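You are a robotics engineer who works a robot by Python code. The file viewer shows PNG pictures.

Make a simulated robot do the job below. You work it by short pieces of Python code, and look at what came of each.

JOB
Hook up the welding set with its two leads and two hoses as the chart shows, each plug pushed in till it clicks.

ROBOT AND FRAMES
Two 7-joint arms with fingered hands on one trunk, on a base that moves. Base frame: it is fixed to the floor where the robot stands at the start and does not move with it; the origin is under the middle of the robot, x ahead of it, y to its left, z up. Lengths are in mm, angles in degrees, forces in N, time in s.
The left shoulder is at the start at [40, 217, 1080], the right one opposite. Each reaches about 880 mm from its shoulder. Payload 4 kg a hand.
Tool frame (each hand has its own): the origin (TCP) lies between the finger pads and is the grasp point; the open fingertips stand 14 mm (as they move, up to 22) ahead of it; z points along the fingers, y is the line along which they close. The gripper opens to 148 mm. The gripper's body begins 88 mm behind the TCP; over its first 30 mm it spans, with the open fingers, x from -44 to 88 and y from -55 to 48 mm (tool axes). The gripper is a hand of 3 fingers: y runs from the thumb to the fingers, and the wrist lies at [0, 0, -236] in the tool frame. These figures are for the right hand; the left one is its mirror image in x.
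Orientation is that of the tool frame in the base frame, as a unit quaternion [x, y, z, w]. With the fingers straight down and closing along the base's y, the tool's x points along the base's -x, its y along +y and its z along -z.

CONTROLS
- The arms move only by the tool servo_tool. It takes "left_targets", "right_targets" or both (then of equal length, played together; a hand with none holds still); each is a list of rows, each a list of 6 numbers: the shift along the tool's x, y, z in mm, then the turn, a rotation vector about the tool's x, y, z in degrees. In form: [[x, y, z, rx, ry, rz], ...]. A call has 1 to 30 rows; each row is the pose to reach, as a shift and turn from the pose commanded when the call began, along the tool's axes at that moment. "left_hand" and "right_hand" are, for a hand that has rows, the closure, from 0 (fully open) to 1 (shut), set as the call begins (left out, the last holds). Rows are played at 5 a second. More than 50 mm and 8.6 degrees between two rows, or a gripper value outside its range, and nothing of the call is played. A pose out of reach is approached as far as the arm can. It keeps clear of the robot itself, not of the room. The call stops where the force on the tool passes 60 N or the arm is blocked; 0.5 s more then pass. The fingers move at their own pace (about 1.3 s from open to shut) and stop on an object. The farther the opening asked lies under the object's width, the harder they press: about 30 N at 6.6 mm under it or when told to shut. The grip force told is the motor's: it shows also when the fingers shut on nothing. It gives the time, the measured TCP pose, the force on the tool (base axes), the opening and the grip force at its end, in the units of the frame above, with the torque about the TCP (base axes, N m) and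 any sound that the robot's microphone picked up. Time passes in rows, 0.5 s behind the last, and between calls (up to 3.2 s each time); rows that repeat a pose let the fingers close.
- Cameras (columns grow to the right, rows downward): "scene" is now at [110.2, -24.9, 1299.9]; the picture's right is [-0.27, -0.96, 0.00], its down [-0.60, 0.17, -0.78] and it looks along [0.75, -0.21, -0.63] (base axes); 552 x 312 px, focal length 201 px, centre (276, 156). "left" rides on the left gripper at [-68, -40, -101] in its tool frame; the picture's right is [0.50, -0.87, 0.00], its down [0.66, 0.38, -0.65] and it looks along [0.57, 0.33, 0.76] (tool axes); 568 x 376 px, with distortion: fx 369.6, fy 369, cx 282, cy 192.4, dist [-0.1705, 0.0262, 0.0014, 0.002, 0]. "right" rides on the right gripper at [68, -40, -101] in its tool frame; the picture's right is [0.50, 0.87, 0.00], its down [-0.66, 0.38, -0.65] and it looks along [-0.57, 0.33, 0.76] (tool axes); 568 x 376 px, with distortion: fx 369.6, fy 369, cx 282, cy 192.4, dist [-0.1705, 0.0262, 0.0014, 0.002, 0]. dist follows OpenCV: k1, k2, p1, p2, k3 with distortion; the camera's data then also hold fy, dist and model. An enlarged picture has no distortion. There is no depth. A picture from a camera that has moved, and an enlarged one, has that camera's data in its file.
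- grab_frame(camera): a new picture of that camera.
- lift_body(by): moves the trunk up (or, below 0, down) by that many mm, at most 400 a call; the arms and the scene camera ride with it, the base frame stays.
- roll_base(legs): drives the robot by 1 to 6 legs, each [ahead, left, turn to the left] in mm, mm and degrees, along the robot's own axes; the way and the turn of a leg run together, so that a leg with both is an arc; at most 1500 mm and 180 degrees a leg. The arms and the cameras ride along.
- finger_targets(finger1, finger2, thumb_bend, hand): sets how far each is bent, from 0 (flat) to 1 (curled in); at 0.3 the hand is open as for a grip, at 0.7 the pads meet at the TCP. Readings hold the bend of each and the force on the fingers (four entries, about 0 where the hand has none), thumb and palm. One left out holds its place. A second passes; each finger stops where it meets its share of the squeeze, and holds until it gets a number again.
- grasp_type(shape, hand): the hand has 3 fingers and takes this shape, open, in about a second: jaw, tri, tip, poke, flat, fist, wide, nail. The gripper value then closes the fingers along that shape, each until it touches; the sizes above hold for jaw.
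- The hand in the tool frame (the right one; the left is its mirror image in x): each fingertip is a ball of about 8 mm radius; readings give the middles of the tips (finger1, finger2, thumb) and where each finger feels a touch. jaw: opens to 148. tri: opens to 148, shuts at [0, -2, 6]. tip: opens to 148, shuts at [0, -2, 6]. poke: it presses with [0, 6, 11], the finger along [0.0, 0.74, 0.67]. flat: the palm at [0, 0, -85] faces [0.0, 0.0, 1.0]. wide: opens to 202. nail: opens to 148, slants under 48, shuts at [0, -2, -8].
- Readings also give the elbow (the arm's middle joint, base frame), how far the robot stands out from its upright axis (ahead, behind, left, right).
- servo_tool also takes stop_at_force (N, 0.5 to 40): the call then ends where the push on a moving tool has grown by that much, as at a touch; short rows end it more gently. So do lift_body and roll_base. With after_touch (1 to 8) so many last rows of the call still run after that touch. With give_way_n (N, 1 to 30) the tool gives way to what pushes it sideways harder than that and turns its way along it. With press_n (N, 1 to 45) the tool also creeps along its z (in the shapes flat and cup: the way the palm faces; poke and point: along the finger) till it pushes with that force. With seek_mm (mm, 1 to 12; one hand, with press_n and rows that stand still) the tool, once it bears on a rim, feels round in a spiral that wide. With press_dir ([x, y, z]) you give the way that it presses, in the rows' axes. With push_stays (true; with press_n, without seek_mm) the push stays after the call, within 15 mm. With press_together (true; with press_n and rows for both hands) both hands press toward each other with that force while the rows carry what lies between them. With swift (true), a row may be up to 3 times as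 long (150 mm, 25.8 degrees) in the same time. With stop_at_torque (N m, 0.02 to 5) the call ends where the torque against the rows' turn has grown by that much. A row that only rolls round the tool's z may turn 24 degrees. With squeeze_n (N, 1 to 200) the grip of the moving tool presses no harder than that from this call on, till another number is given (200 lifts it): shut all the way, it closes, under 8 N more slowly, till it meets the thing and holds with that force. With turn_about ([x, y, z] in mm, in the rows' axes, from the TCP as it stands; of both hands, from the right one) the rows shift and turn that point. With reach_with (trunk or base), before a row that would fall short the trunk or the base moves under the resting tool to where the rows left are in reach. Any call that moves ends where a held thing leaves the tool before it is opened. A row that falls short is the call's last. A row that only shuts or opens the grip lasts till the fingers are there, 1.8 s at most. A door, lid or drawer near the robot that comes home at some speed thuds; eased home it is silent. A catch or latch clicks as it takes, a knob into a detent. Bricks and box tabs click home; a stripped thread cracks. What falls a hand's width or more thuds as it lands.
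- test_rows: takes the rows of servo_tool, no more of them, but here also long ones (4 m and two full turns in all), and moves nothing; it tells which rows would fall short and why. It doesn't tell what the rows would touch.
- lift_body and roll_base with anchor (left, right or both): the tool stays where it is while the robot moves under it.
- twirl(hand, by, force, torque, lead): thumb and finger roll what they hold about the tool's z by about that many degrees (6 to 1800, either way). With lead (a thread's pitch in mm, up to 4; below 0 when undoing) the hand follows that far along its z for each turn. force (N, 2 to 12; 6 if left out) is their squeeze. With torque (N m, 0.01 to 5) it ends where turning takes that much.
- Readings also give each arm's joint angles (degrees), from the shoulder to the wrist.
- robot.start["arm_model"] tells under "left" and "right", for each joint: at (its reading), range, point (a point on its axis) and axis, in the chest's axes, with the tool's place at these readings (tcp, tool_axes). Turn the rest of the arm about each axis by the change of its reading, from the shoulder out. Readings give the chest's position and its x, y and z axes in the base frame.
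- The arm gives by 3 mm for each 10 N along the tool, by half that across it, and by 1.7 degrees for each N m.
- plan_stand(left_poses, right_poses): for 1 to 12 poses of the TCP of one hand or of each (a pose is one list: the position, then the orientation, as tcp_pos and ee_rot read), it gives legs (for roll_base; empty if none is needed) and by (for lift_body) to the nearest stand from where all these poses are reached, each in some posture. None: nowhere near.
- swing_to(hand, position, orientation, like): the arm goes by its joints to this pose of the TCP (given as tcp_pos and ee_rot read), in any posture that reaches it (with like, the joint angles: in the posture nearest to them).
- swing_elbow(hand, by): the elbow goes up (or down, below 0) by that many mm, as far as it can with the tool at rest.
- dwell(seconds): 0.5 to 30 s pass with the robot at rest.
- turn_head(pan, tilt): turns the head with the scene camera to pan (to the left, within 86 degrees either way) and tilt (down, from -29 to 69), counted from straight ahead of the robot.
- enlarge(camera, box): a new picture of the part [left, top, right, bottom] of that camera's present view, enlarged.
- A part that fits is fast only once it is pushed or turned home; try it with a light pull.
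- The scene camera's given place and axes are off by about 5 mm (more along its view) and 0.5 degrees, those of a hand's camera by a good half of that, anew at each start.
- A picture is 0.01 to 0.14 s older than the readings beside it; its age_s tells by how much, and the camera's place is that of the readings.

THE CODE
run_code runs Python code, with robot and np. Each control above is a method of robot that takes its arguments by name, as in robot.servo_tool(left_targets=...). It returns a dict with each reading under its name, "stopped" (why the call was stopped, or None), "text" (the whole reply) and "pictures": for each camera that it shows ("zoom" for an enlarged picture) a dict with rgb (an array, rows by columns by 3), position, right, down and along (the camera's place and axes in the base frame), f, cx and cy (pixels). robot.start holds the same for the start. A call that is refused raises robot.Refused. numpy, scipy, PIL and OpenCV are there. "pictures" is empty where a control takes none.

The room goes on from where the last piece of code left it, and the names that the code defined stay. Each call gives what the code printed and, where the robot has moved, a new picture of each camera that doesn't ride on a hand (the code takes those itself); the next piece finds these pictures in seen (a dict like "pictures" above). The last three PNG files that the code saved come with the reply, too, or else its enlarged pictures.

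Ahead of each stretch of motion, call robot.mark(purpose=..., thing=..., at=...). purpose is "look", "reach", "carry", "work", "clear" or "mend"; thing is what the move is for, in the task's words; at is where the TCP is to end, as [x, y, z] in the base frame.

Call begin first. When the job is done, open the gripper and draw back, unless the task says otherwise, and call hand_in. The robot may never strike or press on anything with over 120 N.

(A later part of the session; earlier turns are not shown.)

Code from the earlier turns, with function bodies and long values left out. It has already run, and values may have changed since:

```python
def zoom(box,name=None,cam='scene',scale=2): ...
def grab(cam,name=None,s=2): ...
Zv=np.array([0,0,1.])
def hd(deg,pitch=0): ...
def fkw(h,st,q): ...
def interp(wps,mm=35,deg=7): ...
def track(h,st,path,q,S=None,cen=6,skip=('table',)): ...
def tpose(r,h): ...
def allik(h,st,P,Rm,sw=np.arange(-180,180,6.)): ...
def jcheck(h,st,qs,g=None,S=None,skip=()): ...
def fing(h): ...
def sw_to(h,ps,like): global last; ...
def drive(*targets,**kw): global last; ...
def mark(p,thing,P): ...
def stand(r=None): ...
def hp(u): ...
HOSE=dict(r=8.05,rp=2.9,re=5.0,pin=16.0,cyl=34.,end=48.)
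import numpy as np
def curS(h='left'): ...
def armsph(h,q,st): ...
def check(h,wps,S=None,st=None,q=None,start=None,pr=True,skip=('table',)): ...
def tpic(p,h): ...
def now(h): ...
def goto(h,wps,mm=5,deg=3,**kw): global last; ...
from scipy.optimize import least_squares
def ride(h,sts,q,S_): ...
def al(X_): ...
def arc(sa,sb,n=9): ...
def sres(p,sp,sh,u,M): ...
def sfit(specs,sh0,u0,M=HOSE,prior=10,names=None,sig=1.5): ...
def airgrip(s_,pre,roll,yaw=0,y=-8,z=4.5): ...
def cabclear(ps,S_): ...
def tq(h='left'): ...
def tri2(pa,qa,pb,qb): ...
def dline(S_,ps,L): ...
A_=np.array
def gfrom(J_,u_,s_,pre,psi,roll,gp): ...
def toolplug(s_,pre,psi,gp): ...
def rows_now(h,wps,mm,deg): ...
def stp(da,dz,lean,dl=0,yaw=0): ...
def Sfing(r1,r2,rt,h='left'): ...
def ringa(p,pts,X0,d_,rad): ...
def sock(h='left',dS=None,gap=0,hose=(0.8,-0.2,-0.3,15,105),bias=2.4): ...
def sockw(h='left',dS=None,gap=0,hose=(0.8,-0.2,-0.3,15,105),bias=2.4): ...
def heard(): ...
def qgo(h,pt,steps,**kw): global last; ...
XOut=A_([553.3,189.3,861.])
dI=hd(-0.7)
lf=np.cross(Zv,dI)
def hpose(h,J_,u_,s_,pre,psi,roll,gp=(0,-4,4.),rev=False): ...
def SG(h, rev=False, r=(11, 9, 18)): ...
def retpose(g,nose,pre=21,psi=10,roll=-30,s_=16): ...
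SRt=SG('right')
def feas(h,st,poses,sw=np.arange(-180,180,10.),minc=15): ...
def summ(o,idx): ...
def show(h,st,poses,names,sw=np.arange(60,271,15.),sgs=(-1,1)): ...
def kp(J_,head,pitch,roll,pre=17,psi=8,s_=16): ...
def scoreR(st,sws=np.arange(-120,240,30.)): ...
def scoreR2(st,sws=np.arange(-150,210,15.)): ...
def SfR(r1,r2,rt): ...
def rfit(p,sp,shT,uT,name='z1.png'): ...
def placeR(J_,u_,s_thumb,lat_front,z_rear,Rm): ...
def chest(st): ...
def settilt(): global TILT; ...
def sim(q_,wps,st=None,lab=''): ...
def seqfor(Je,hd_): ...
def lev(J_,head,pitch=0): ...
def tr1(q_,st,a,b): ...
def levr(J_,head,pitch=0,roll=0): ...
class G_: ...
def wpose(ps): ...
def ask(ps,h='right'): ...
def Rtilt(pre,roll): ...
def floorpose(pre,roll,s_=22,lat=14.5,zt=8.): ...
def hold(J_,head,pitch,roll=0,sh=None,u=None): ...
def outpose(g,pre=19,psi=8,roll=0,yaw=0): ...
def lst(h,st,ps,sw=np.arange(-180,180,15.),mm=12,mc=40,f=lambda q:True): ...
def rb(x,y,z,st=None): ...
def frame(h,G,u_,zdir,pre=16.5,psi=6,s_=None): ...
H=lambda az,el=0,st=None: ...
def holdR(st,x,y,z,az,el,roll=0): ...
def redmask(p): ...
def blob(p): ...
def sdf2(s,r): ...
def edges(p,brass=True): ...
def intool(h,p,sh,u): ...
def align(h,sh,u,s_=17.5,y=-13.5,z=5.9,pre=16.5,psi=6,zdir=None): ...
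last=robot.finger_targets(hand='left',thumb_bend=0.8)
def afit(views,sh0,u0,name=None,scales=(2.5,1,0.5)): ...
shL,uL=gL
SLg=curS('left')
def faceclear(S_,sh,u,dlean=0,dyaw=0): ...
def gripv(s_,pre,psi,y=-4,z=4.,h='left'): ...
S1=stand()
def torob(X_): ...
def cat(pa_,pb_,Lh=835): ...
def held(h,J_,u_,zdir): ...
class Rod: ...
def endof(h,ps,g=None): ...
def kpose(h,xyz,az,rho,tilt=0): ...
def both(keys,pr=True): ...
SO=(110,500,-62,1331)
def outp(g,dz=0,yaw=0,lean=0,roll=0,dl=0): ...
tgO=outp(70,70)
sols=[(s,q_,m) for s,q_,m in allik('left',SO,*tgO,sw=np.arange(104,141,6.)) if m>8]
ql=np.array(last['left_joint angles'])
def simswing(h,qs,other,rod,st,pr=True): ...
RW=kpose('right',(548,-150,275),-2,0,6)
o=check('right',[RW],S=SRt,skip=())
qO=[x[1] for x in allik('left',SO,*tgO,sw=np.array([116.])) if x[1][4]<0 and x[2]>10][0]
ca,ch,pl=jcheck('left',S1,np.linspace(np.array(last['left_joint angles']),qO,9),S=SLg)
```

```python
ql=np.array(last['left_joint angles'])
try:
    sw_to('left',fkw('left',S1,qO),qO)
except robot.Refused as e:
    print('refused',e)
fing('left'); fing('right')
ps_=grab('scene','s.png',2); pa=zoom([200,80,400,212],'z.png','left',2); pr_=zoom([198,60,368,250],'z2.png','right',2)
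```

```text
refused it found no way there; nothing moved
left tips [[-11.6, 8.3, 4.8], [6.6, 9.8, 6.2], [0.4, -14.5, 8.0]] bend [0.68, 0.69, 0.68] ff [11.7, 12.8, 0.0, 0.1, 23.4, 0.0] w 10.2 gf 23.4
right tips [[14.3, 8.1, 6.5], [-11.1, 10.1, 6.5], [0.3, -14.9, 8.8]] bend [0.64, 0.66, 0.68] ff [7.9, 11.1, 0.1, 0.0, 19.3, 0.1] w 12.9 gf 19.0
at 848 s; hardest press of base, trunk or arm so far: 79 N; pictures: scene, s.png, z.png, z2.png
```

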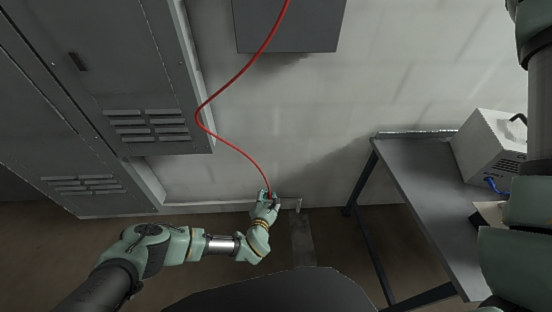

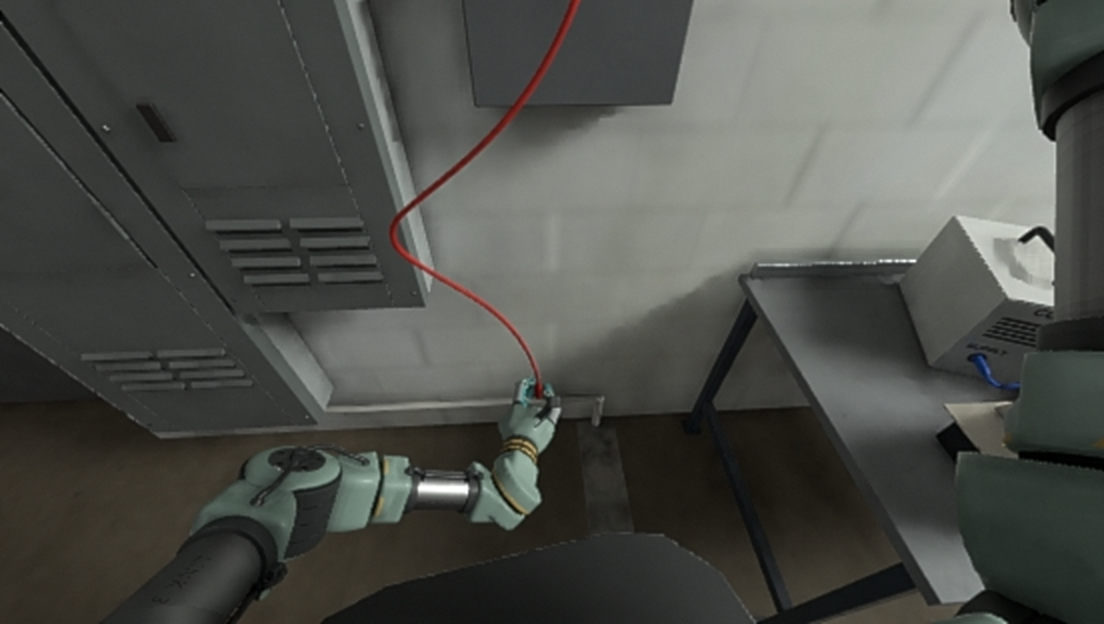

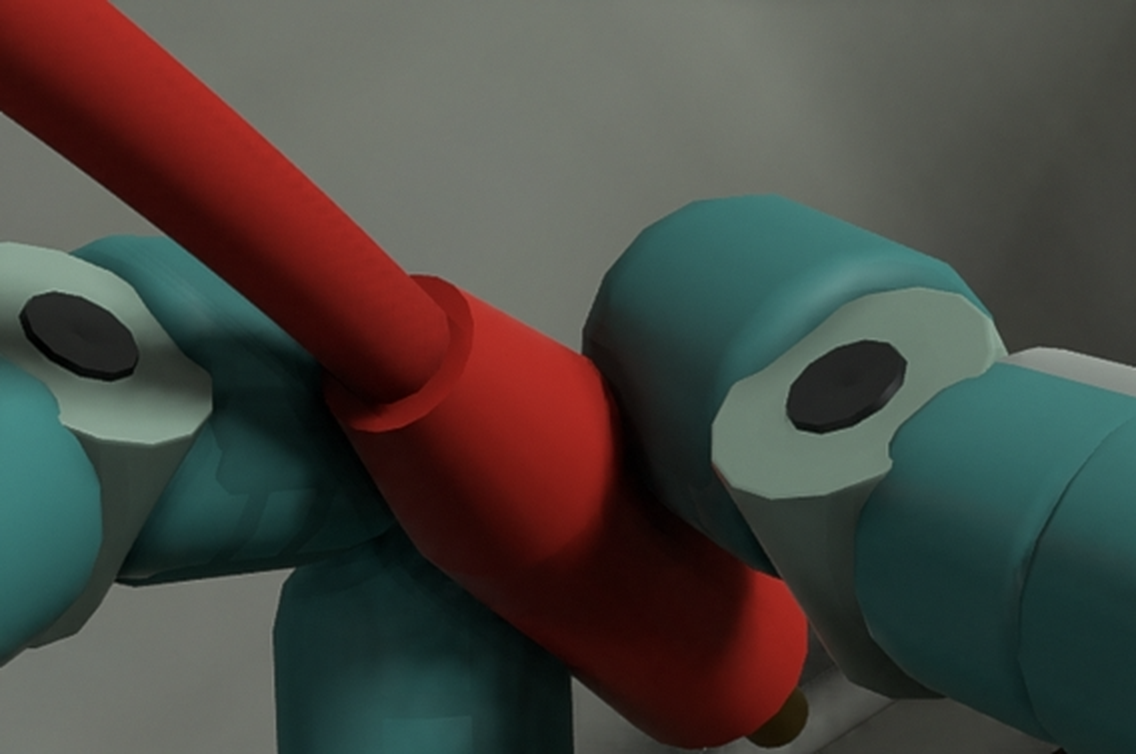

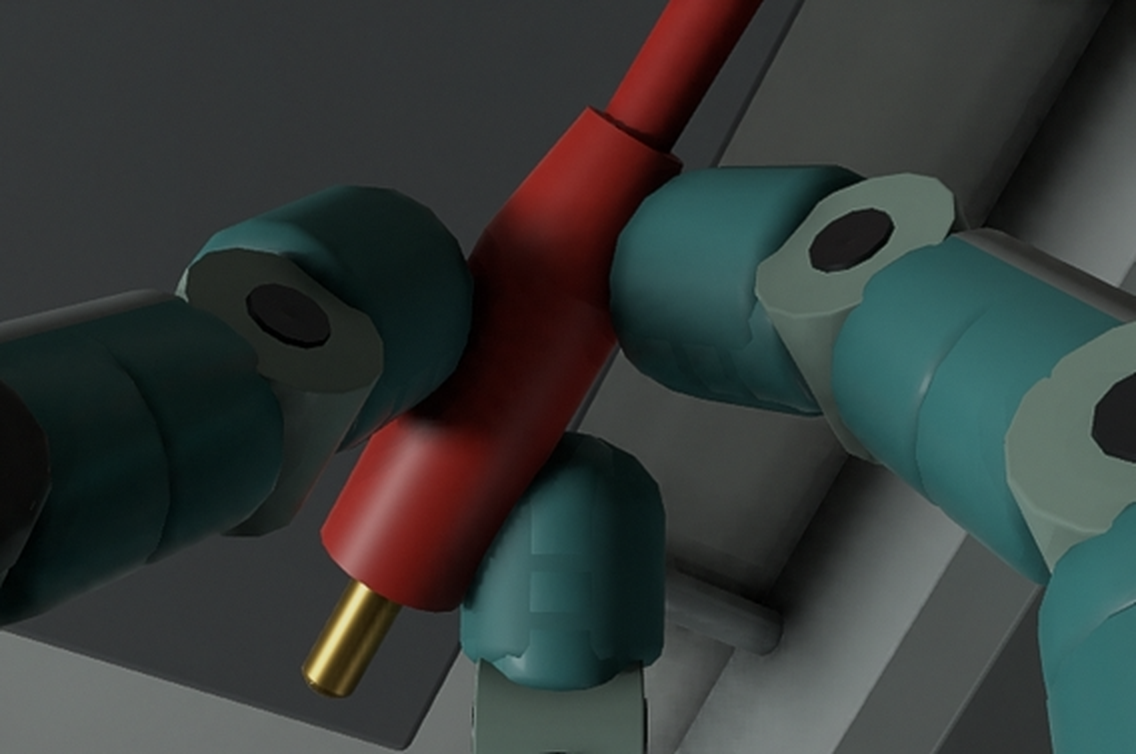

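```python
def refit(h,p,g,name='z1.png',sp=None):
    P_,R_=tpic(p,h); sh,u=P_+R_@g[0],R_@g[1]
    if sp: sh,u=sfit([(p,sp)],sh,u,HOSE); intool(h,p,sh,u)
    sh,u=afit([p],sh,u,name); return intool(h,p,sh,u)
sp=dict(body=[(425,555),(530,640),(648,730),(590,362),(795,592)],pin=[(752,740),(800,690),(808,707)],rear=[(328,400),(460,286)])
shL,uL=refit('left',pa,(shL,uL),sp=sp); SLg=curS('left'); print(faceclear(SLg,shL,uL))
qmid0=(ql+qO)/2
def midq(q0_,Jt):
    def res(v):
        q_=q0_.copy(); q_[:4]+=v; return np.r_[endof('left',fkw('left',S1,q_))[0]-Jt,v*1.5]
    q_=q0_.copy(); q_[:4]+=least_squares(res,np.zeros(4)).x; return q_
qm=midq(qmid0,rb(470,-40,-425)); print(qm.round(0))
rod=Rod(); rod.solve(*endof('left',now('left')),*endof('right',now('right')))
simswing('left',np.r_[np.linspace(ql,qm,9),np.linspace(qm,qO,9)[1:]],now('right'),rod,S1)
```

```text
res px [1, 0, -4, -2, 0, 0, -1, 0, 0, 4] sd [0.6, 0.1, 0.9, 0.3, 0.5]
sh [ 872.4 1106.6  833. ] (357.4, -84.7) J [ 867.9 1106.8  880.8] | tool: s 16.1 y -2.0 z 4.6 yaw 0.3 prelean 22.4
afit inliers 122 rms 0.39
sh [ 872.1 1106.5  833.3] (355.7, -84.9) J [ 867.8 1106.8  881.1] | tool: s 16.4 y -2.0 z 4.5 yaw 0.5 prelean 22.3
(np.float64(5.5), 11, array([ 35.,  20., -38.,  10.]))
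[  75.   24. -122.   90.  -74.    7. -134.]
   [ 554.  -86. -449.] nose (355.4, -84.5) chord 726 hose gap 29 tw -1 ML [-11. -69.  24.] MR [  3.  56. -13.] F 0.4
   [ 552. -112. -422.] nose (315.3, -83.3) chord 698 hose gap 27 tw 9 ML [ -5. -81.   9.] MR [-3. 63. 10.] F 0.4
   [ 529. -118. -409.] nose (300.3, -86.9) chord 684 hose gap 23 tw 25 ML [-15. -78.  35.] MR [-1. 69.  1.] F 0.4
   [ 497.  -97. -412.] nose (103.6, -84.0) chord 691 hose gap 42 tw 46 ML [-25.  55.  63.] MR [ 20.  -0. -68.] F 0.4
   [ 470.  -43. -426.] nose (97.4, -70.2) chord 714 hose gap 40 tw 59 ML [-10.  71.  25.] MR [ 16. -18. -54.] F 0.3
   [ 413.  -19. -439.] nose (89.3, -56.2) chord 739 hose gap 36 tw 69 ML [ 2. 54. -3.] MR [ 12. -15. -41.] F 0.2
   [ 388.   32. -445.] nose (80.6, -39.6) chord 760 hose gap 32 tw 79 ML [  8.  22. -19.] MR [  8.  -3. -28.] F 0.2
   [ 395.   91. -434.] nose (74.2, -21.5) chord 765 hose gap 28 tw 84 ML [ 12. -10. -29.] MR [  5.   5. -17.] F 0.3
   [ 422.  143. -402.] nose (71.6, -3.3) chord 749 hose gap 26 tw 79 ML [ 15. -29. -36.] MR [  3.   7. -10.] F 0.4
at 848 s; hardest press of base, trunk or arm so far: 79 N; pictures: z1.png
```

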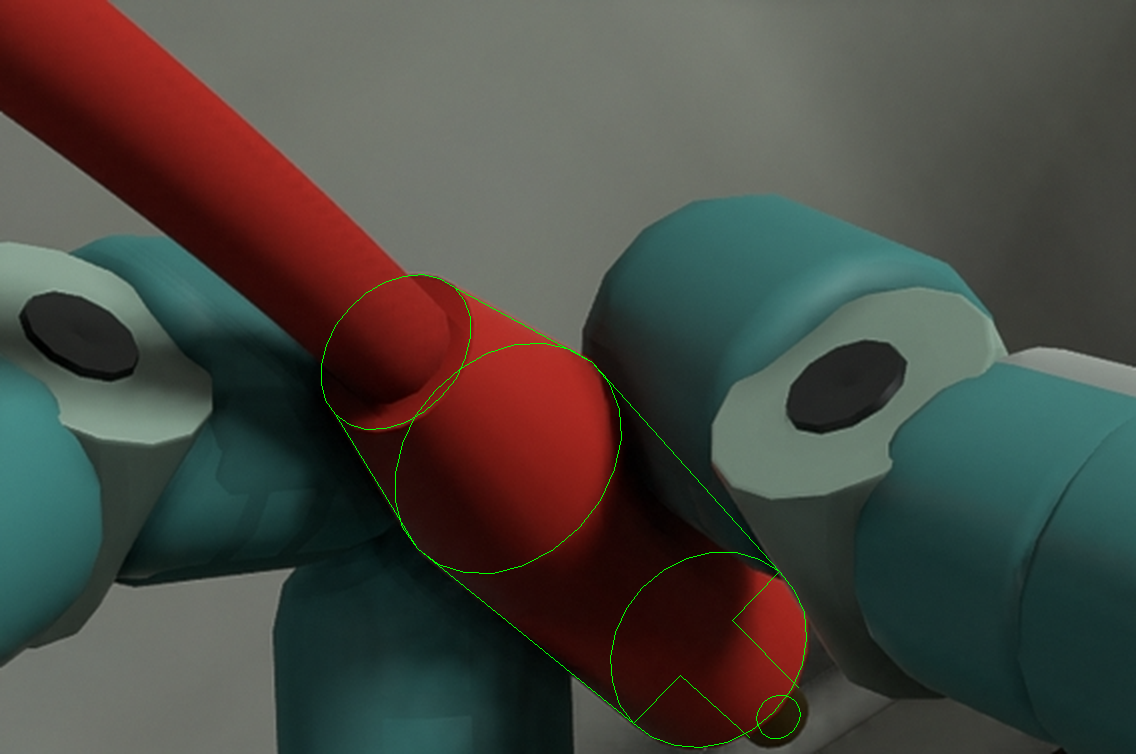

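```python
try:
    sw_to('left',fkw('left',S1,qm),qm)
except robot.Refused as e:
    print('refused',e)
fing('left'); fing('right')
ps_=grab('scene','s.png',2); pa=zoom([200,80,400,212],'z.png','left',2); pr_=zoom([198,60,368,250],'z2.png','right',2)
```

```text
left stop None t 851.4 P [ 777.4 1150.4  892.8] F [ 0.1 -0.7 -0.7] T [-0. -0.  0.] q [  74.   25. -119.   90.  -76.   10. -136.] sw 111 elbow [ 606. 1506. 1223.] err [-0.4  2.  -0.2] 0.71
  >> left_touch: [[-7.8, 3.3, 3.9], [7.2, 3.9, 5.8], [1.0, -11.3, 5.9]]
  >> right_touch: [[14.0, 2.8, 11.4], [-11.0, 4.9, 7.3], [-0.3, -10.9, 8.6]]
  >> hardest press of base, trunk or arm so far: 79 N
  >> stops so far: 2
left tips [[-10.0, 7.3, 4.3], [6.7, 9.6, 6.3], [0.4, -14.5, 8.0]] bend [0.68, 0.69, 0.68] ff [11.5, 12.6, 0.0, 0.0, 22.9, 0.0] w 10.4 gf 23.7
right tips [[14.3, 8.1, 6.5], [-11.1, 10.1, 6.5], [0.3, -14.9, 8.8]] bend [0.64, 0.66, 0.68] ff [7.9, 11.2, 0.1, 0.1, 19.4, 0.1] w 12.9 gf 19.5
at 851 s; hardest press of base, trunk or arm so far: 79 N; pictures: scene, s.png, z.png, z2.png
```

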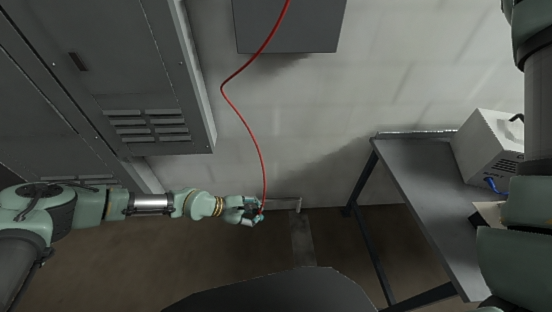

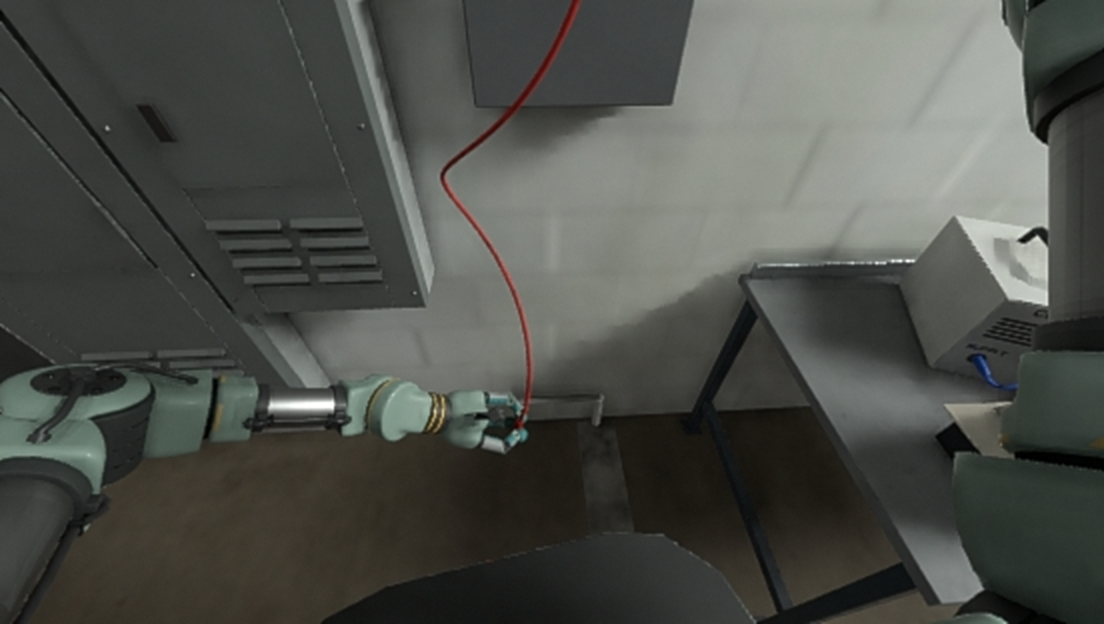

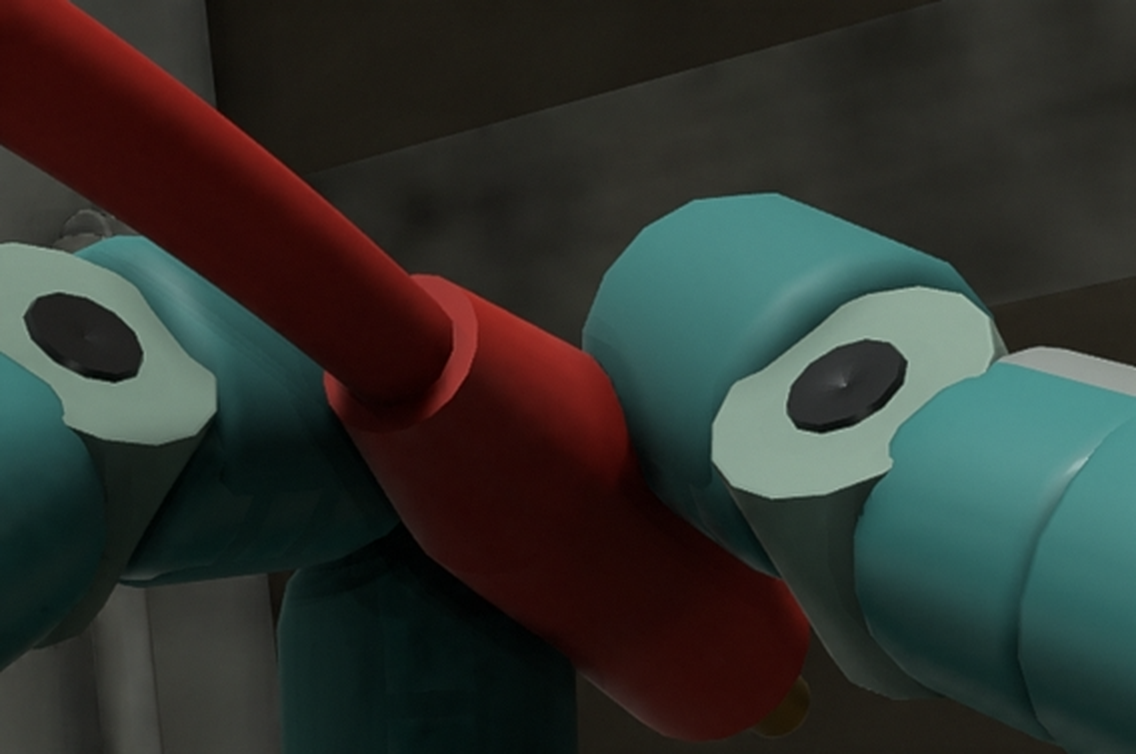

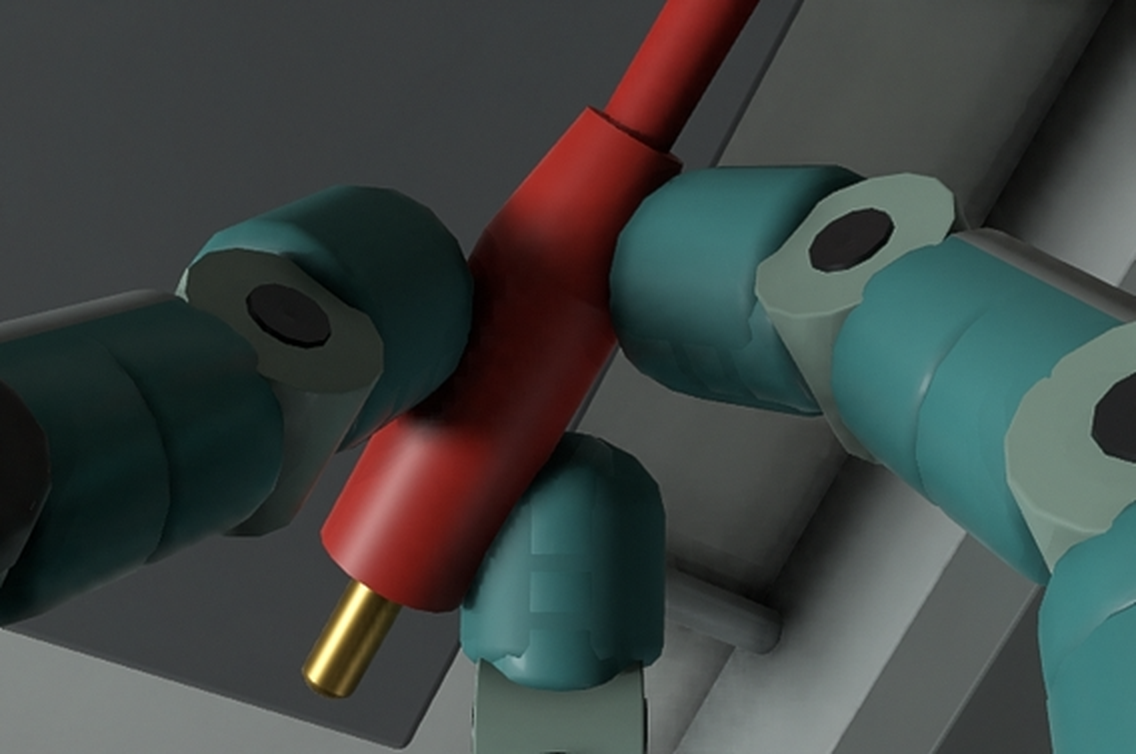

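```python
import copy
shL,uL=refit('left',pa,(shL,uL)); SLg=curS('left')
ql=np.array(last['left_joint angles'])
for Lh in (865,800):
  rod0=Rod(Lh=Lh); rod0.solve(*endof('left',now('left')),*endof('right',now('right'))); simswing('left',np.linspace(ql,qO,5),now('right'),rod0,S1,pr=False); psL=fkw('left',S1,qO)
  for xyz,rho in (((548,-150,275),0),((560,-200,180),-10),((560,-250,80),-15),((520,-300,0),-20),((560,-300,-80),-25),((450,-350,50),-20)):
    rod=copy.deepcopy(rod0); RW=kpose('right',xyz,-2,rho,6); rod.solve(*endof('left',psL),*endof('right',RW))
    print(Lh,xyz,'ML',(psL[1].T@rod.Ma).round(0),'MR',(RW[1].T@rod.Mb).round(0),'F',rod.F.round(1),'low',torob(rod.X[rod.X[:,2].argmin()]).round(0))
```

```text
afit inliers 118 rms 0.40
sh [ 775.5 1156.1  861.3] (97.5, -71.5) J [ 777.5 1141.   906.8] | tool: s 17.0 y -2.6 z 3.9 yaw 0.4 prelean 23.6
865 (548, -150, 275) ML [ 13. -26. -31.] MR [  3.  11. -11.] F [-0.1 -0.1 -0.3] low [ 421.  143. -401.]
865 (560, -200, 180) ML [ 10.  16. -24.] MR [ 11.  10. -36.] F [ 0.  -0.2 -0.2] low [ 421.  143. -401.]
865 (560, -250, 80) ML [  7.  44. -16.] MR [ 14.   8. -48.] F [ 0.1 -0.2 -0.1] low [ 370.  -64. -415.]
865 (520, -300, 0) ML [ 3. 63. -5.] MR [ 16.   8. -55.] F [ 0.1 -0.3 -0.1] low [ 357. -117. -453.]
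865 (560, -300, -80) ML [ 1. 75. -1.] MR [ 19.   7. -63.] F [ 0.1 -0.3 -0.1] low [ 376. -164. -494.]
865 (450, -350, 50) ML [ 4. 48. -7.] MR [ 12.   8. -41.] F [ 0.  -0.2 -0.1] low [ 347.  -89. -425.]
800 (548, -150, 275) ML [ 21. -94. -49.] MR [-5. 18. 17.] F [-0.3  0.1 -0.9] low [ 421.  143. -401.]
800 (560, -200, 180) ML [ 14. -14. -33.] MR [  6.  16. -22.] F [-0.  -0.1 -0.2] low [ 421.  143. -401.]
800 (560, -250, 80) ML [ 10.  27. -23.] MR [ 11.  14. -38.] F [ 0.  -0.2 -0.1] low [ 421.  143. -401.]
800 (520, -300, 0) ML [  5.  50. -11.] MR [ 14.  13. -47.] F [ 0.1 -0.3 -0.1] low [ 363.  -74. -424.]
800 (560, -300, -80) ML [ 3. 66. -6.] MR [ 17.  13. -58.] F [ 0.1 -0.4 -0. ] low [ 373. -123. -461.]
800 (450, -350, 50) ML [  6.  29. -14.] MR [  8.  10. -29.] F [ 0.  -0.2 -0.1] low [ 371.   10. -401.]
at 851 s; hardest press of base, trunk or arm so far: 79 N; pictures: z1.png
```

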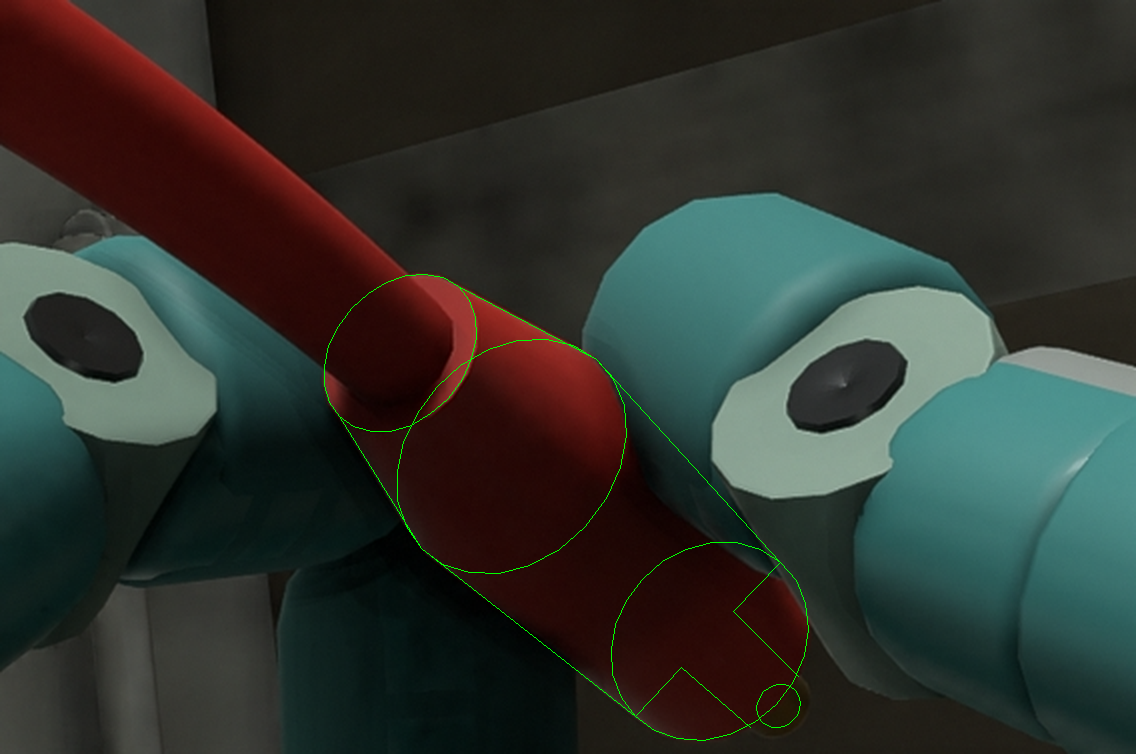

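```python
settilt(); RW=kpose('right',(560,-225,140),-2,-14,5)
o=check('right',[RW],S=SRt,skip=())
if o['ok']:
    goto('right',[RW],mm=14,deg=3)
    TILT=np.eye(3); tgO=outp(70,70); qO=[x[1] for x in allik('left',SO,*tgO,sw=np.array([116.])) if x[1][4]<0 and x[2]>10][0]; settilt(); print(qO.round(0))
    try: sw_to('left',fkw('left',S1,qO),qO)
    except robot.Refused as e: print('refused',e)
fing('left'); fing('right')
ps_=grab('scene','s.png',2); pa=zoom([200,80,400,212],'z.png','left',2); pr_=zoom([198,60,368,250],'z2.png','right',2)
```

```text
check {'err': 0.0, 'arm': (304.4, 'board', 6, 10), 'hand': (306.8, 'cab2', 7, 10), 'marg': 24} [ 100.   45.  -47.  120.   99. -125.   24.] sw 57
right stop None t 855.0 P [ 883.2  967.1 1497.1] F [ 0.6  0.6 -0.7] T [-0. -0. -0.] q [ 101.   44.  -48.  120.  100. -126.   25.] sw 58 elbow [ 669.  699. 1404.] 
  >> left_touch: [[-8.2, 2.5, 3.6], [6.8, 4.0, 5.8], [0.7, -10.5, 6.4]]
  >> right_touch: [[14.2, 2.9, 11.4], [-11.5, 4.7, 6.9], [0.8, -11.5, 8.1]]
  >> right joints allow a turn about the tool's z of: [150.0, -200.0]
  >> hardest press of base, trunk or arm so far: 79 N
  >> stops so far: 2
right tips [[14.3, 8.1, 6.5], [-11.1, 10.1, 6.5], [0.3, -14.9, 8.8]] bend [0.64, 0.66, 0.68] ff [7.7, 11.1, 0.1, 0.0, 19.4, 0.0] w 12.9 gf 19.0
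[  89.   17. -125.  111. -143.   95. -136.]
left stop None t 857.6 P [ 710.8 1329.4  931.4] F [-0.9 -0.2 -0.1] T [-0.  0.  0.] q [  90.   17. -127.  112. -142.   94. -135.] sw 118 elbow [ 646. 1464. 1316.] err [0.3 0.1 0.7] 0.25
  >> left_touch: [[-7.9, 3.3, 3.2], [6.6, 4.3, 5.8], [0.3, -11.9, 7.4]]
  >> right_touch: [[14.4, 3.5, 10.7], [-10.6, 4.6, 7.1], [0.0, -10.6, 8.9]]
  >> hardest press of base, trunk or arm so far: 79 N
  >> stops so far: 2
left tips [[-11.3, 7.0, 5.1], [6.7, 9.6, 6.3], [0.4, -14.5, 8.0]] bend [0.68, 0.69, 0.68] ff [11.0, 12.4, 0.1, 0.0, 22.8, 0.1] w 9.8 gf 23.2
right tips [[14.3, 8.1, 6.5], [-11.1, 10.1, 6.5], [0.3, -14.9, 8.8]] bend [0.64, 0.66, 0.68] ff [7.4, 11.5, 0.0, 0.0, 19.4, 0.0] w 12.8 gf 19.5
at 858 s; hardest press of base, trunk or arm so far: 79 N; pictures: scene, s.png, z.png, z2.png
```

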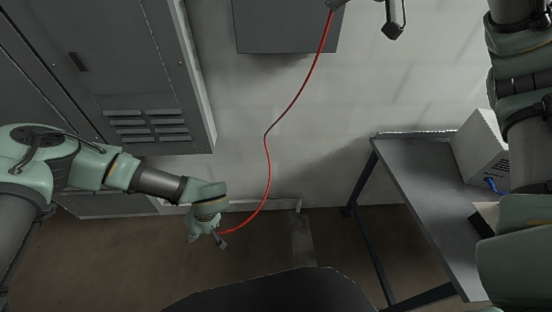

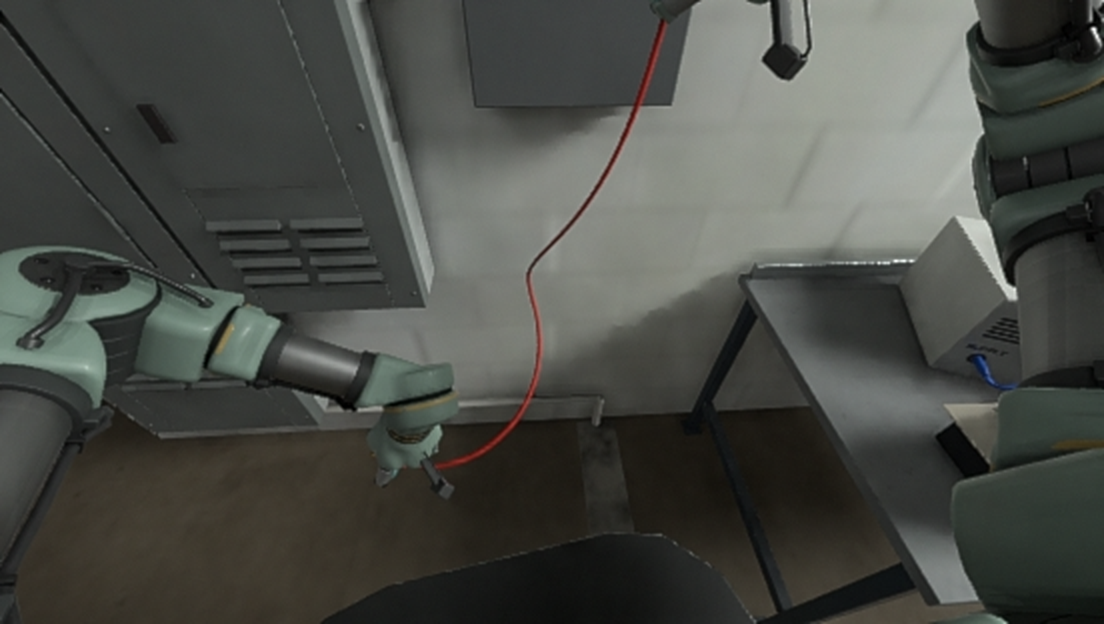

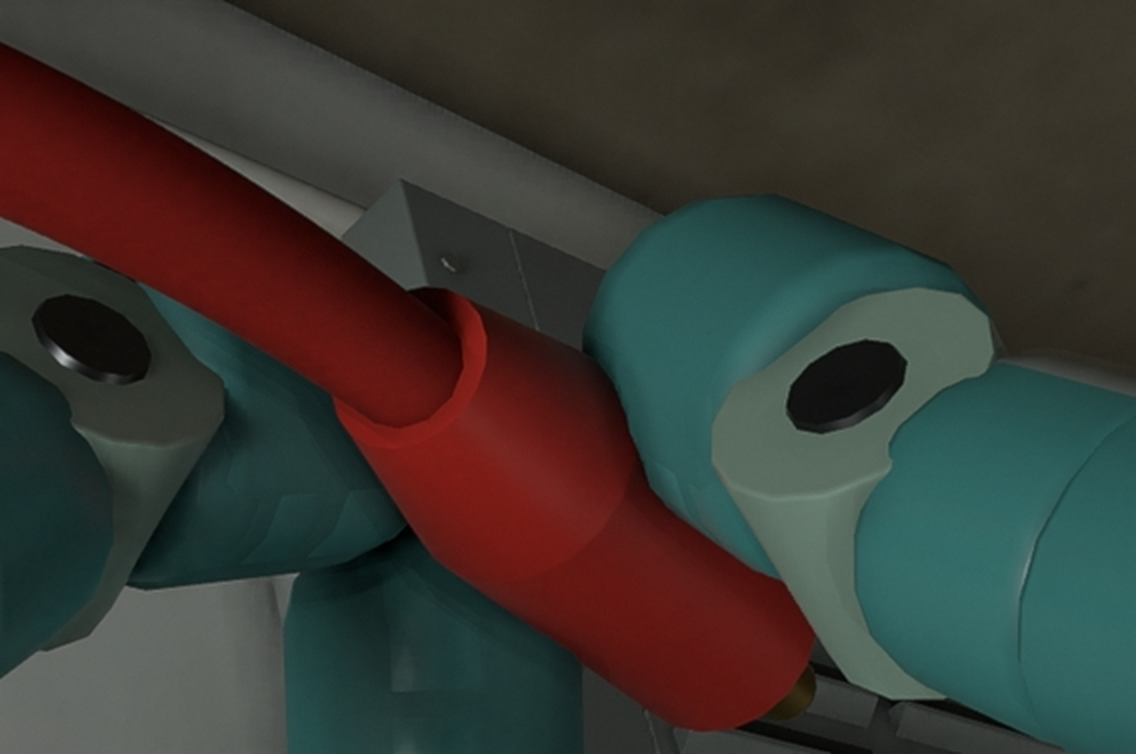

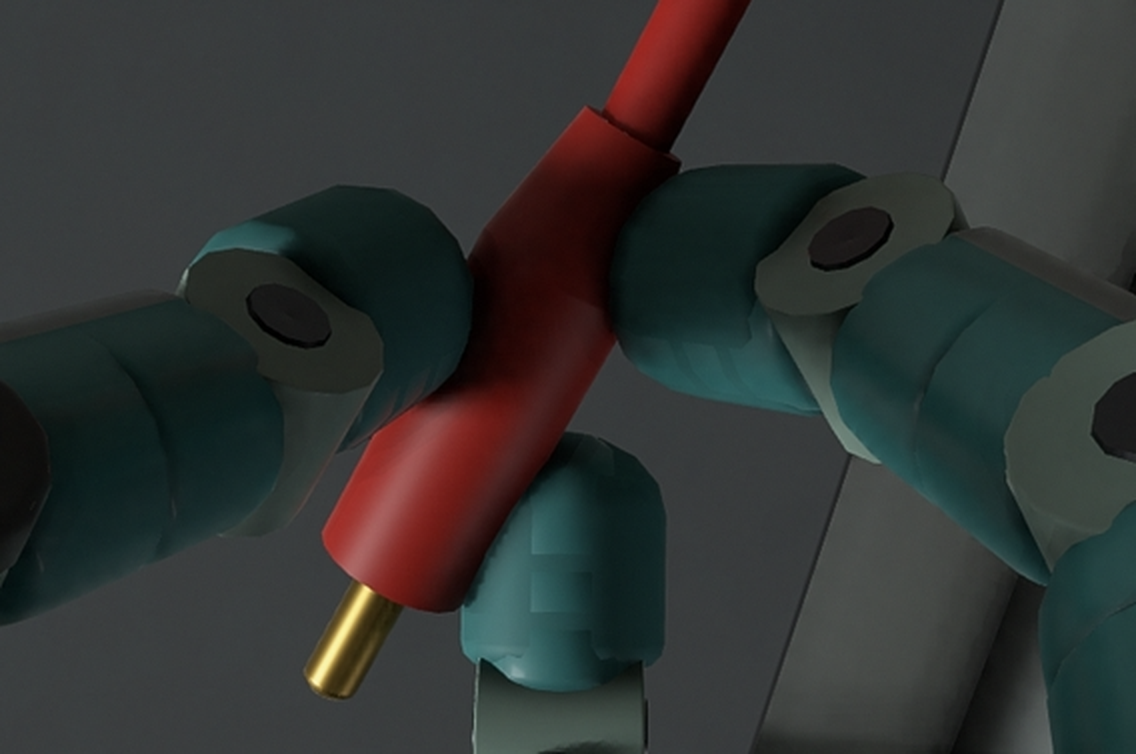

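```python
shL,uL=refit('left',pa,(shL+A_([0,-.7,0]),uL)); SLg=curS('left'); print(faceclear(SLg,shL,uL))
settilt(); s0=stand(); ql=np.array(last['left_joint angles']); qr=np.array(last['right_joint angles']); SRg=curS('right')
for way in ([(20,820,-35),(110,500,-62)],[(60,760,-45),(110,500,-62)]):
    sts=arc(s0,way[0]+(s0[3],),6)+arc(way[0]+(s0[3],),way[1]+(s0[3],),6)[1:]
    for st,a,b in zip(sts,ride('left',sts,ql,SLg),ride('right',sts,qr,SRg)): print(np.round(st[:3]),a,b[0],b[2])
    print()
```

```text
afit inliers 114 rms 0.38
sh [ 720.7 1361.1  925.2] (70.6, -1.8) J [ 704.8 1315.8  926.7] | tool: s 15.6 y -2.4 z 4.6 yaw 1.5 prelean 24.9
(np.float64(9.2), 11, array([ 34.,  20., -38.,  10.]))
[ 306. 1112.    8.] ((422.7, 'cab'), (415.7, 'cab'), [708.0, 1329.0, 931.0]) (306.3, 'board') [878.0, 967.0, 1499.0]
[ 268. 1038.   -0.] ((427.6, 'cab'), (468.7, 'cab'), [699.0, 1191.0, 931.0]) (240.8, 'board') [812.0, 808.0, 1499.0]
[219. 970.  -9.] ((474.6, 'cab'), (504.6, 'table'), [668.0, 1056.0, 931.0]) (271.6, 'board') [722.0, 661.0, 1500.0]
[160. 910. -18.] ((420.5, 'board'), (385.5, 'table'), [618.0, 927.0, 931.0]) (377.6, 'board') [611.0, 529.0, 1501.0]
[ 94. 860. -26.] ((340.5, 'board'), (281.6, 'table'), [549.0, 807.0, 932.0]) (505.7, 'board') [482.0, 416.0, 1502.0]
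[ 20. 820. -35.] ((310.4, 'board'), (206.2, 'table'), [462.0, 699.0, 932.0]) (626.9, 'board') [337.0, 323.0, 1503.0]
[ 50. 760. -40.] ((242.8, 'board'), (137.5, 'table'), [479.0, 597.0, 932.0]) (631.2, 'board') [319.0, 235.0, 1503.0]
[ 74. 697. -46.] ((189.8, 'board'), (85.5, 'board'), [486.0, 495.0, 933.0]) (641.5, 'board') [292.0, 150.0, 1504.0]
[ 92. 633. -51.] ((127.1, 'board'), (45.5, 'board'), [484.0, 392.0, 933.0]) (657.4, 'board') [258.0, 67.0, 1504.0]
[104. 567. -57.] ((109.2, 'board'), (57.1, 'board'), [471.0, 290.0, 934.0]) (663.3, 'board') [216.0, -12.0, 1505.0]
[110. 500. -62.] ((117.4, 'board'), (78.4, 'board'), [450.0, 190.0, 934.0]) (669.7, 'board') [167.0, -86.0, 1505.0]

[ 306. 1112.    8.] ((422.7, 'cab'), (415.7, 'cab'), [708.0, 1329.0, 931.0]) (306.3, 'board') [878.0, 967.0, 1499.0]
[ 285. 1026.   -2.] ((409.1, 'cab'), (462.5, 'cab'), [721.0, 1164.0, 931.0]) (228.0, 'board') [821.0, 778.0, 1500.0]
[248. 945. -13.] ((438.8, 'cab2'), (451.5, 'table'), [703.0, 999.0, 931.0]) (270.4, 'board') [729.0, 602.0, 1500.0]
[197. 872. -24.] ((337.8, 'board'), (309.4, 'table'), [654.0, 840.0, 932.0]) (393.8, 'board') [606.0, 446.0, 1501.0]
[134. 809. -34.] ((242.1, 'board'), (196.1, 'table'), [578.0, 693.0, 932.0]) (531.5, 'board') [457.0, 316.0, 1503.0]
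[ 60. 760. -45.] ((234.2, 'board'), (123.6, 'table'), [475.0, 563.0, 933.0]) (649.2, 'board') [286.0, 216.0, 1504.0]
[ 76. 709. -48.] ((188.0, 'board'), (84.2, 'board'), [479.0, 488.0, 933.0]) (655.1, 'board') [269.0, 153.0, 1504.0]
[ 89. 658. -52.] ((139.6, 'board'), (51.3, 'board'), [478.0, 413.0, 933.0]) (663.7, 'board') [249.0, 91.0, 1504.0]
[ 99. 606. -55.] ((117.2, 'board'), (55.9, 'board'), [473.0, 338.0, 933.0]) (665.5, 'board') [225.0, 30.0, 1505.0]
[106. 553. -59.] ((112.1, 'board'), (64.9, 'board'), [464.0, 263.0, 934.0]) (666.1, 'board') [198.0, -29.0, 1505.0]
[110. 500. -62.] ((117.4, 'board'), (78.4, 'board'), [450.0, 190.0, 934.0]) (669.7, 'board') [167.0, -86.0, 1505.0]
at 858 s; hardest press of base, trunk or arm so far: 79 N; pictures: z1.png
```

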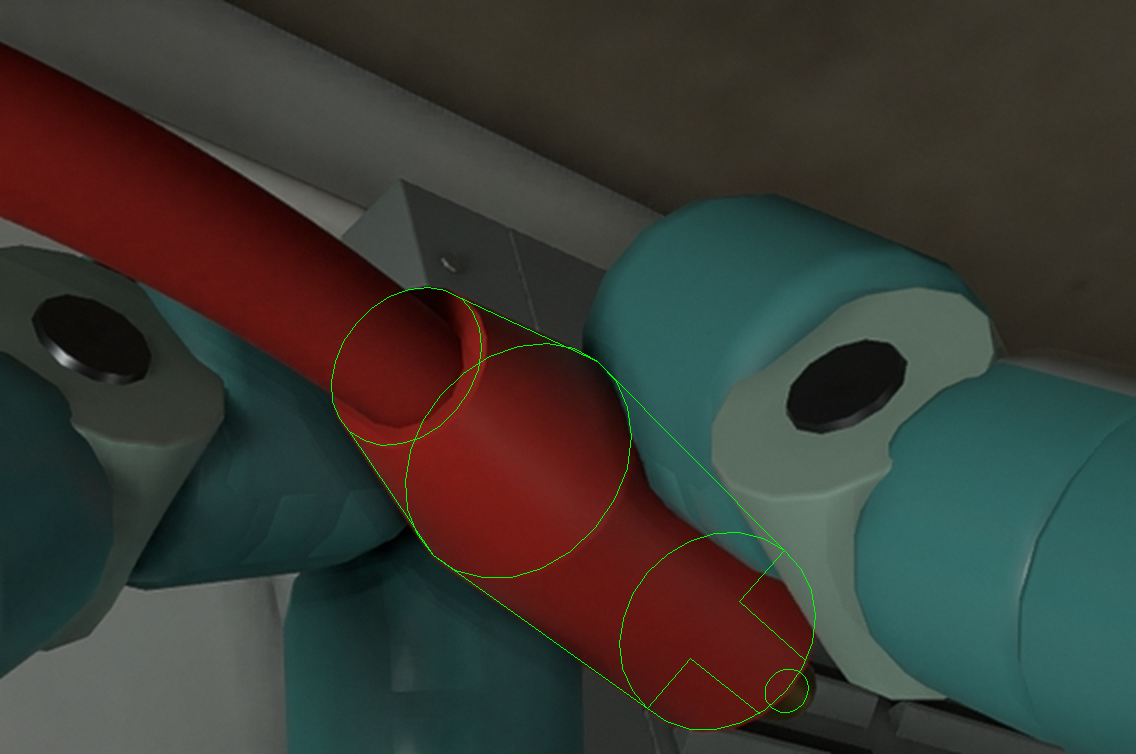

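```python
way=[(-30,810,-38),(30,515,-62)]
sts=arc(s0,way[0]+(s0[3],),6)+arc(way[0]+(s0[3],),way[1]+(s0[3],),6)[1:]
rl=ride('left',sts,ql,SLg); rr_=ride('right',sts,qr,SRg); print(min(min(x[0][0],x[1][0]) for x in rl),min(min(x[0][0],x[1][0]) for x in rr_),[x[2] for x in rl[5:]])
mark('carry','red hose plug to TORCH BOX OUT',outp(70,70)[0])
drive(*way); print(last['stopped']); fing('left'); fing('right')
ps_=grab('scene','s.png',2); pl_=grab('left','l.png',2)
```

```text
121.3 241.0 [[405.0, 666.0, 932.0], [414.0, 573.0, 933.0], [414.0, 480.0, 933.0], [407.0, 387.0, 933.0], [392.0, 295.0, 934.0], [370.0, 205.0, 934.0]]
stand [  36.3  512.9  -61.6 1331.9] None chest [  38.2  509.4 1331.9] [-0.0001, -0.0033, 1.0] []
None
left tips [[-11.3, 7.0, 5.1], [7.2, 8.3, 4.5], [0.4, -14.5, 8.0]] bend [0.68, 0.69, 0.68] ff [10.7, 12.5, 0.0, 0.1, 22.7, 0.1] w 9.5 gf 22.9
right tips [[14.3, 8.1, 6.5], [-11.1, 10.1, 6.5], [0.3, -14.9, 8.8]] bend [0.64, 0.66, 0.68] ff [7.3, 11.0, 0.0, 0.0, 19.2, 0.0] w 12.9 gf 19.1
at 864 s; hardest press of base, trunk or arm so far: 79 N; pictures: scene, s.png, l.png
```

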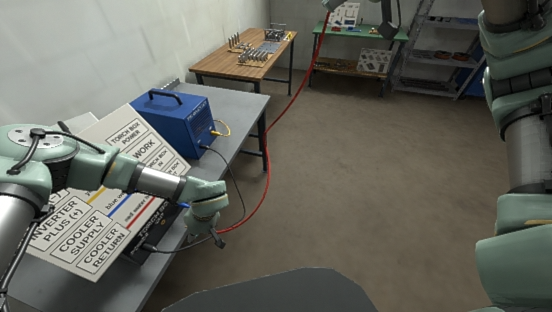

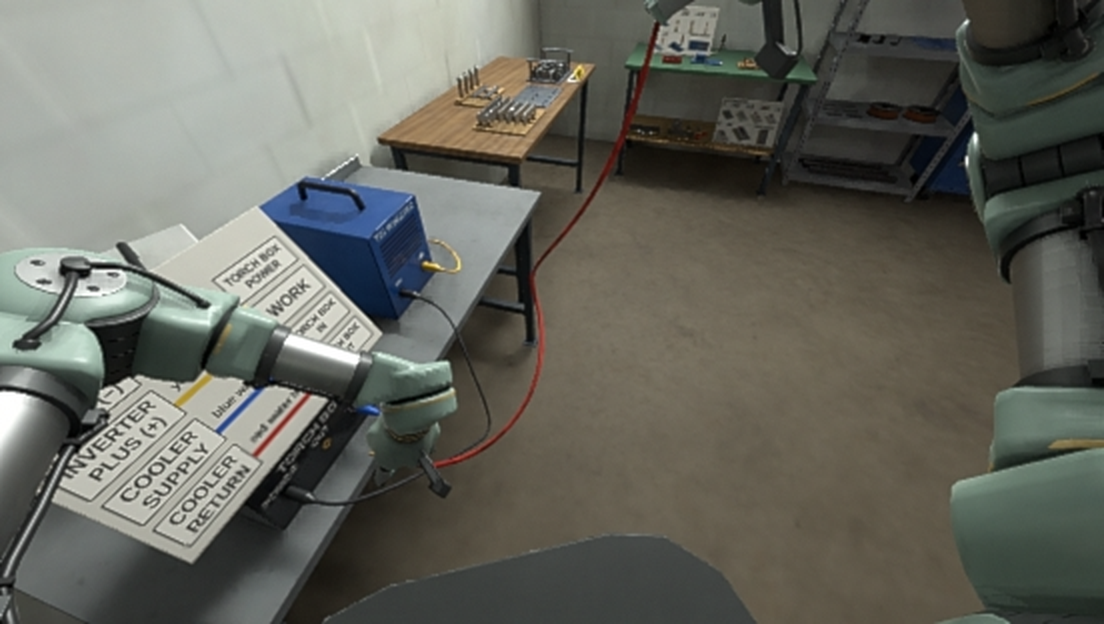

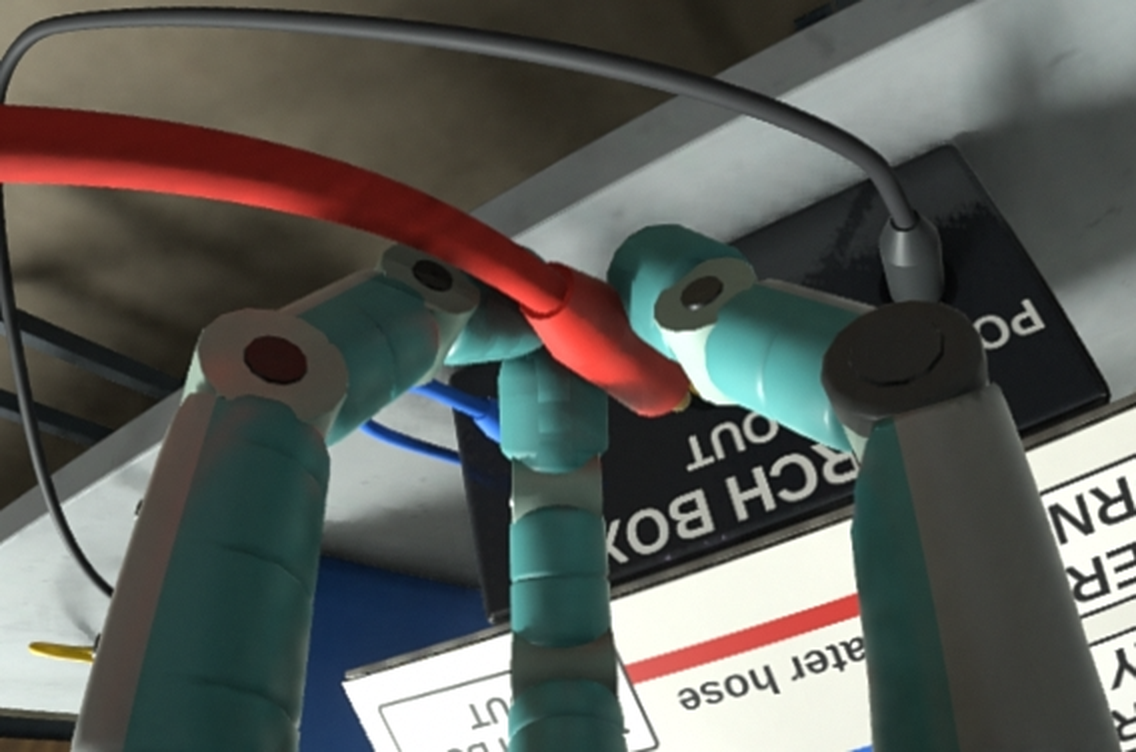

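```python
pa=zoom([200,80,400,212],'z.png','left',2)
shL,uL=refit('left',pa,(shL,uL)); SLg=curS('left'); print(faceclear(SLg,shL,uL))
pb=zoom([130,190,210,262],'z2.png','scene',2)
g0=A_([0,-2.5,4.5]); 
def mom(h):
    T_=al(last[h+'_torque'])*1000; F_=al(last.get(h+'_mean force',last[h+'_contact_force'])); P_,R_=tpose(last,h); print(h,'F',F_.round(1),'M tool',(R_.T@T_).round(0))
mom('left'); mom('right'); print([l for l in last['text'].split('\n') if 'touch' in l])
```

```text
afit inliers 104 rms 0.30
sh [420.  203.7 926.1] (0.5, -3.2) J [372.1 203.3 928.7] | tool: s 15.2 y -2.4 z 3.7 yaw 1.2 prelean 26.4
(np.float64(8.7), 11, array([ 36.,  21., -38.,  10.]))
left F [-0.2  0.3  0.6] M tool [-11.  19. -38.]
right F [ 0.9 -0.8 -0.5] M tool [  4. -17. -22.]
['left_touch: [[-8.0, 3.3, 3.3], [7.2, 4.1, 6.4], [1.3, -10.9, 7.3]]', 'right_touch: [[15.2, 2.8, 12.0], [-10.9, 5.0, 7.7], [0.0, -10.6, 8.9]]']
at 864 s; hardest press of base, trunk or arm so far: 79 N; pictures: z.png, z1.png, z2.png
```

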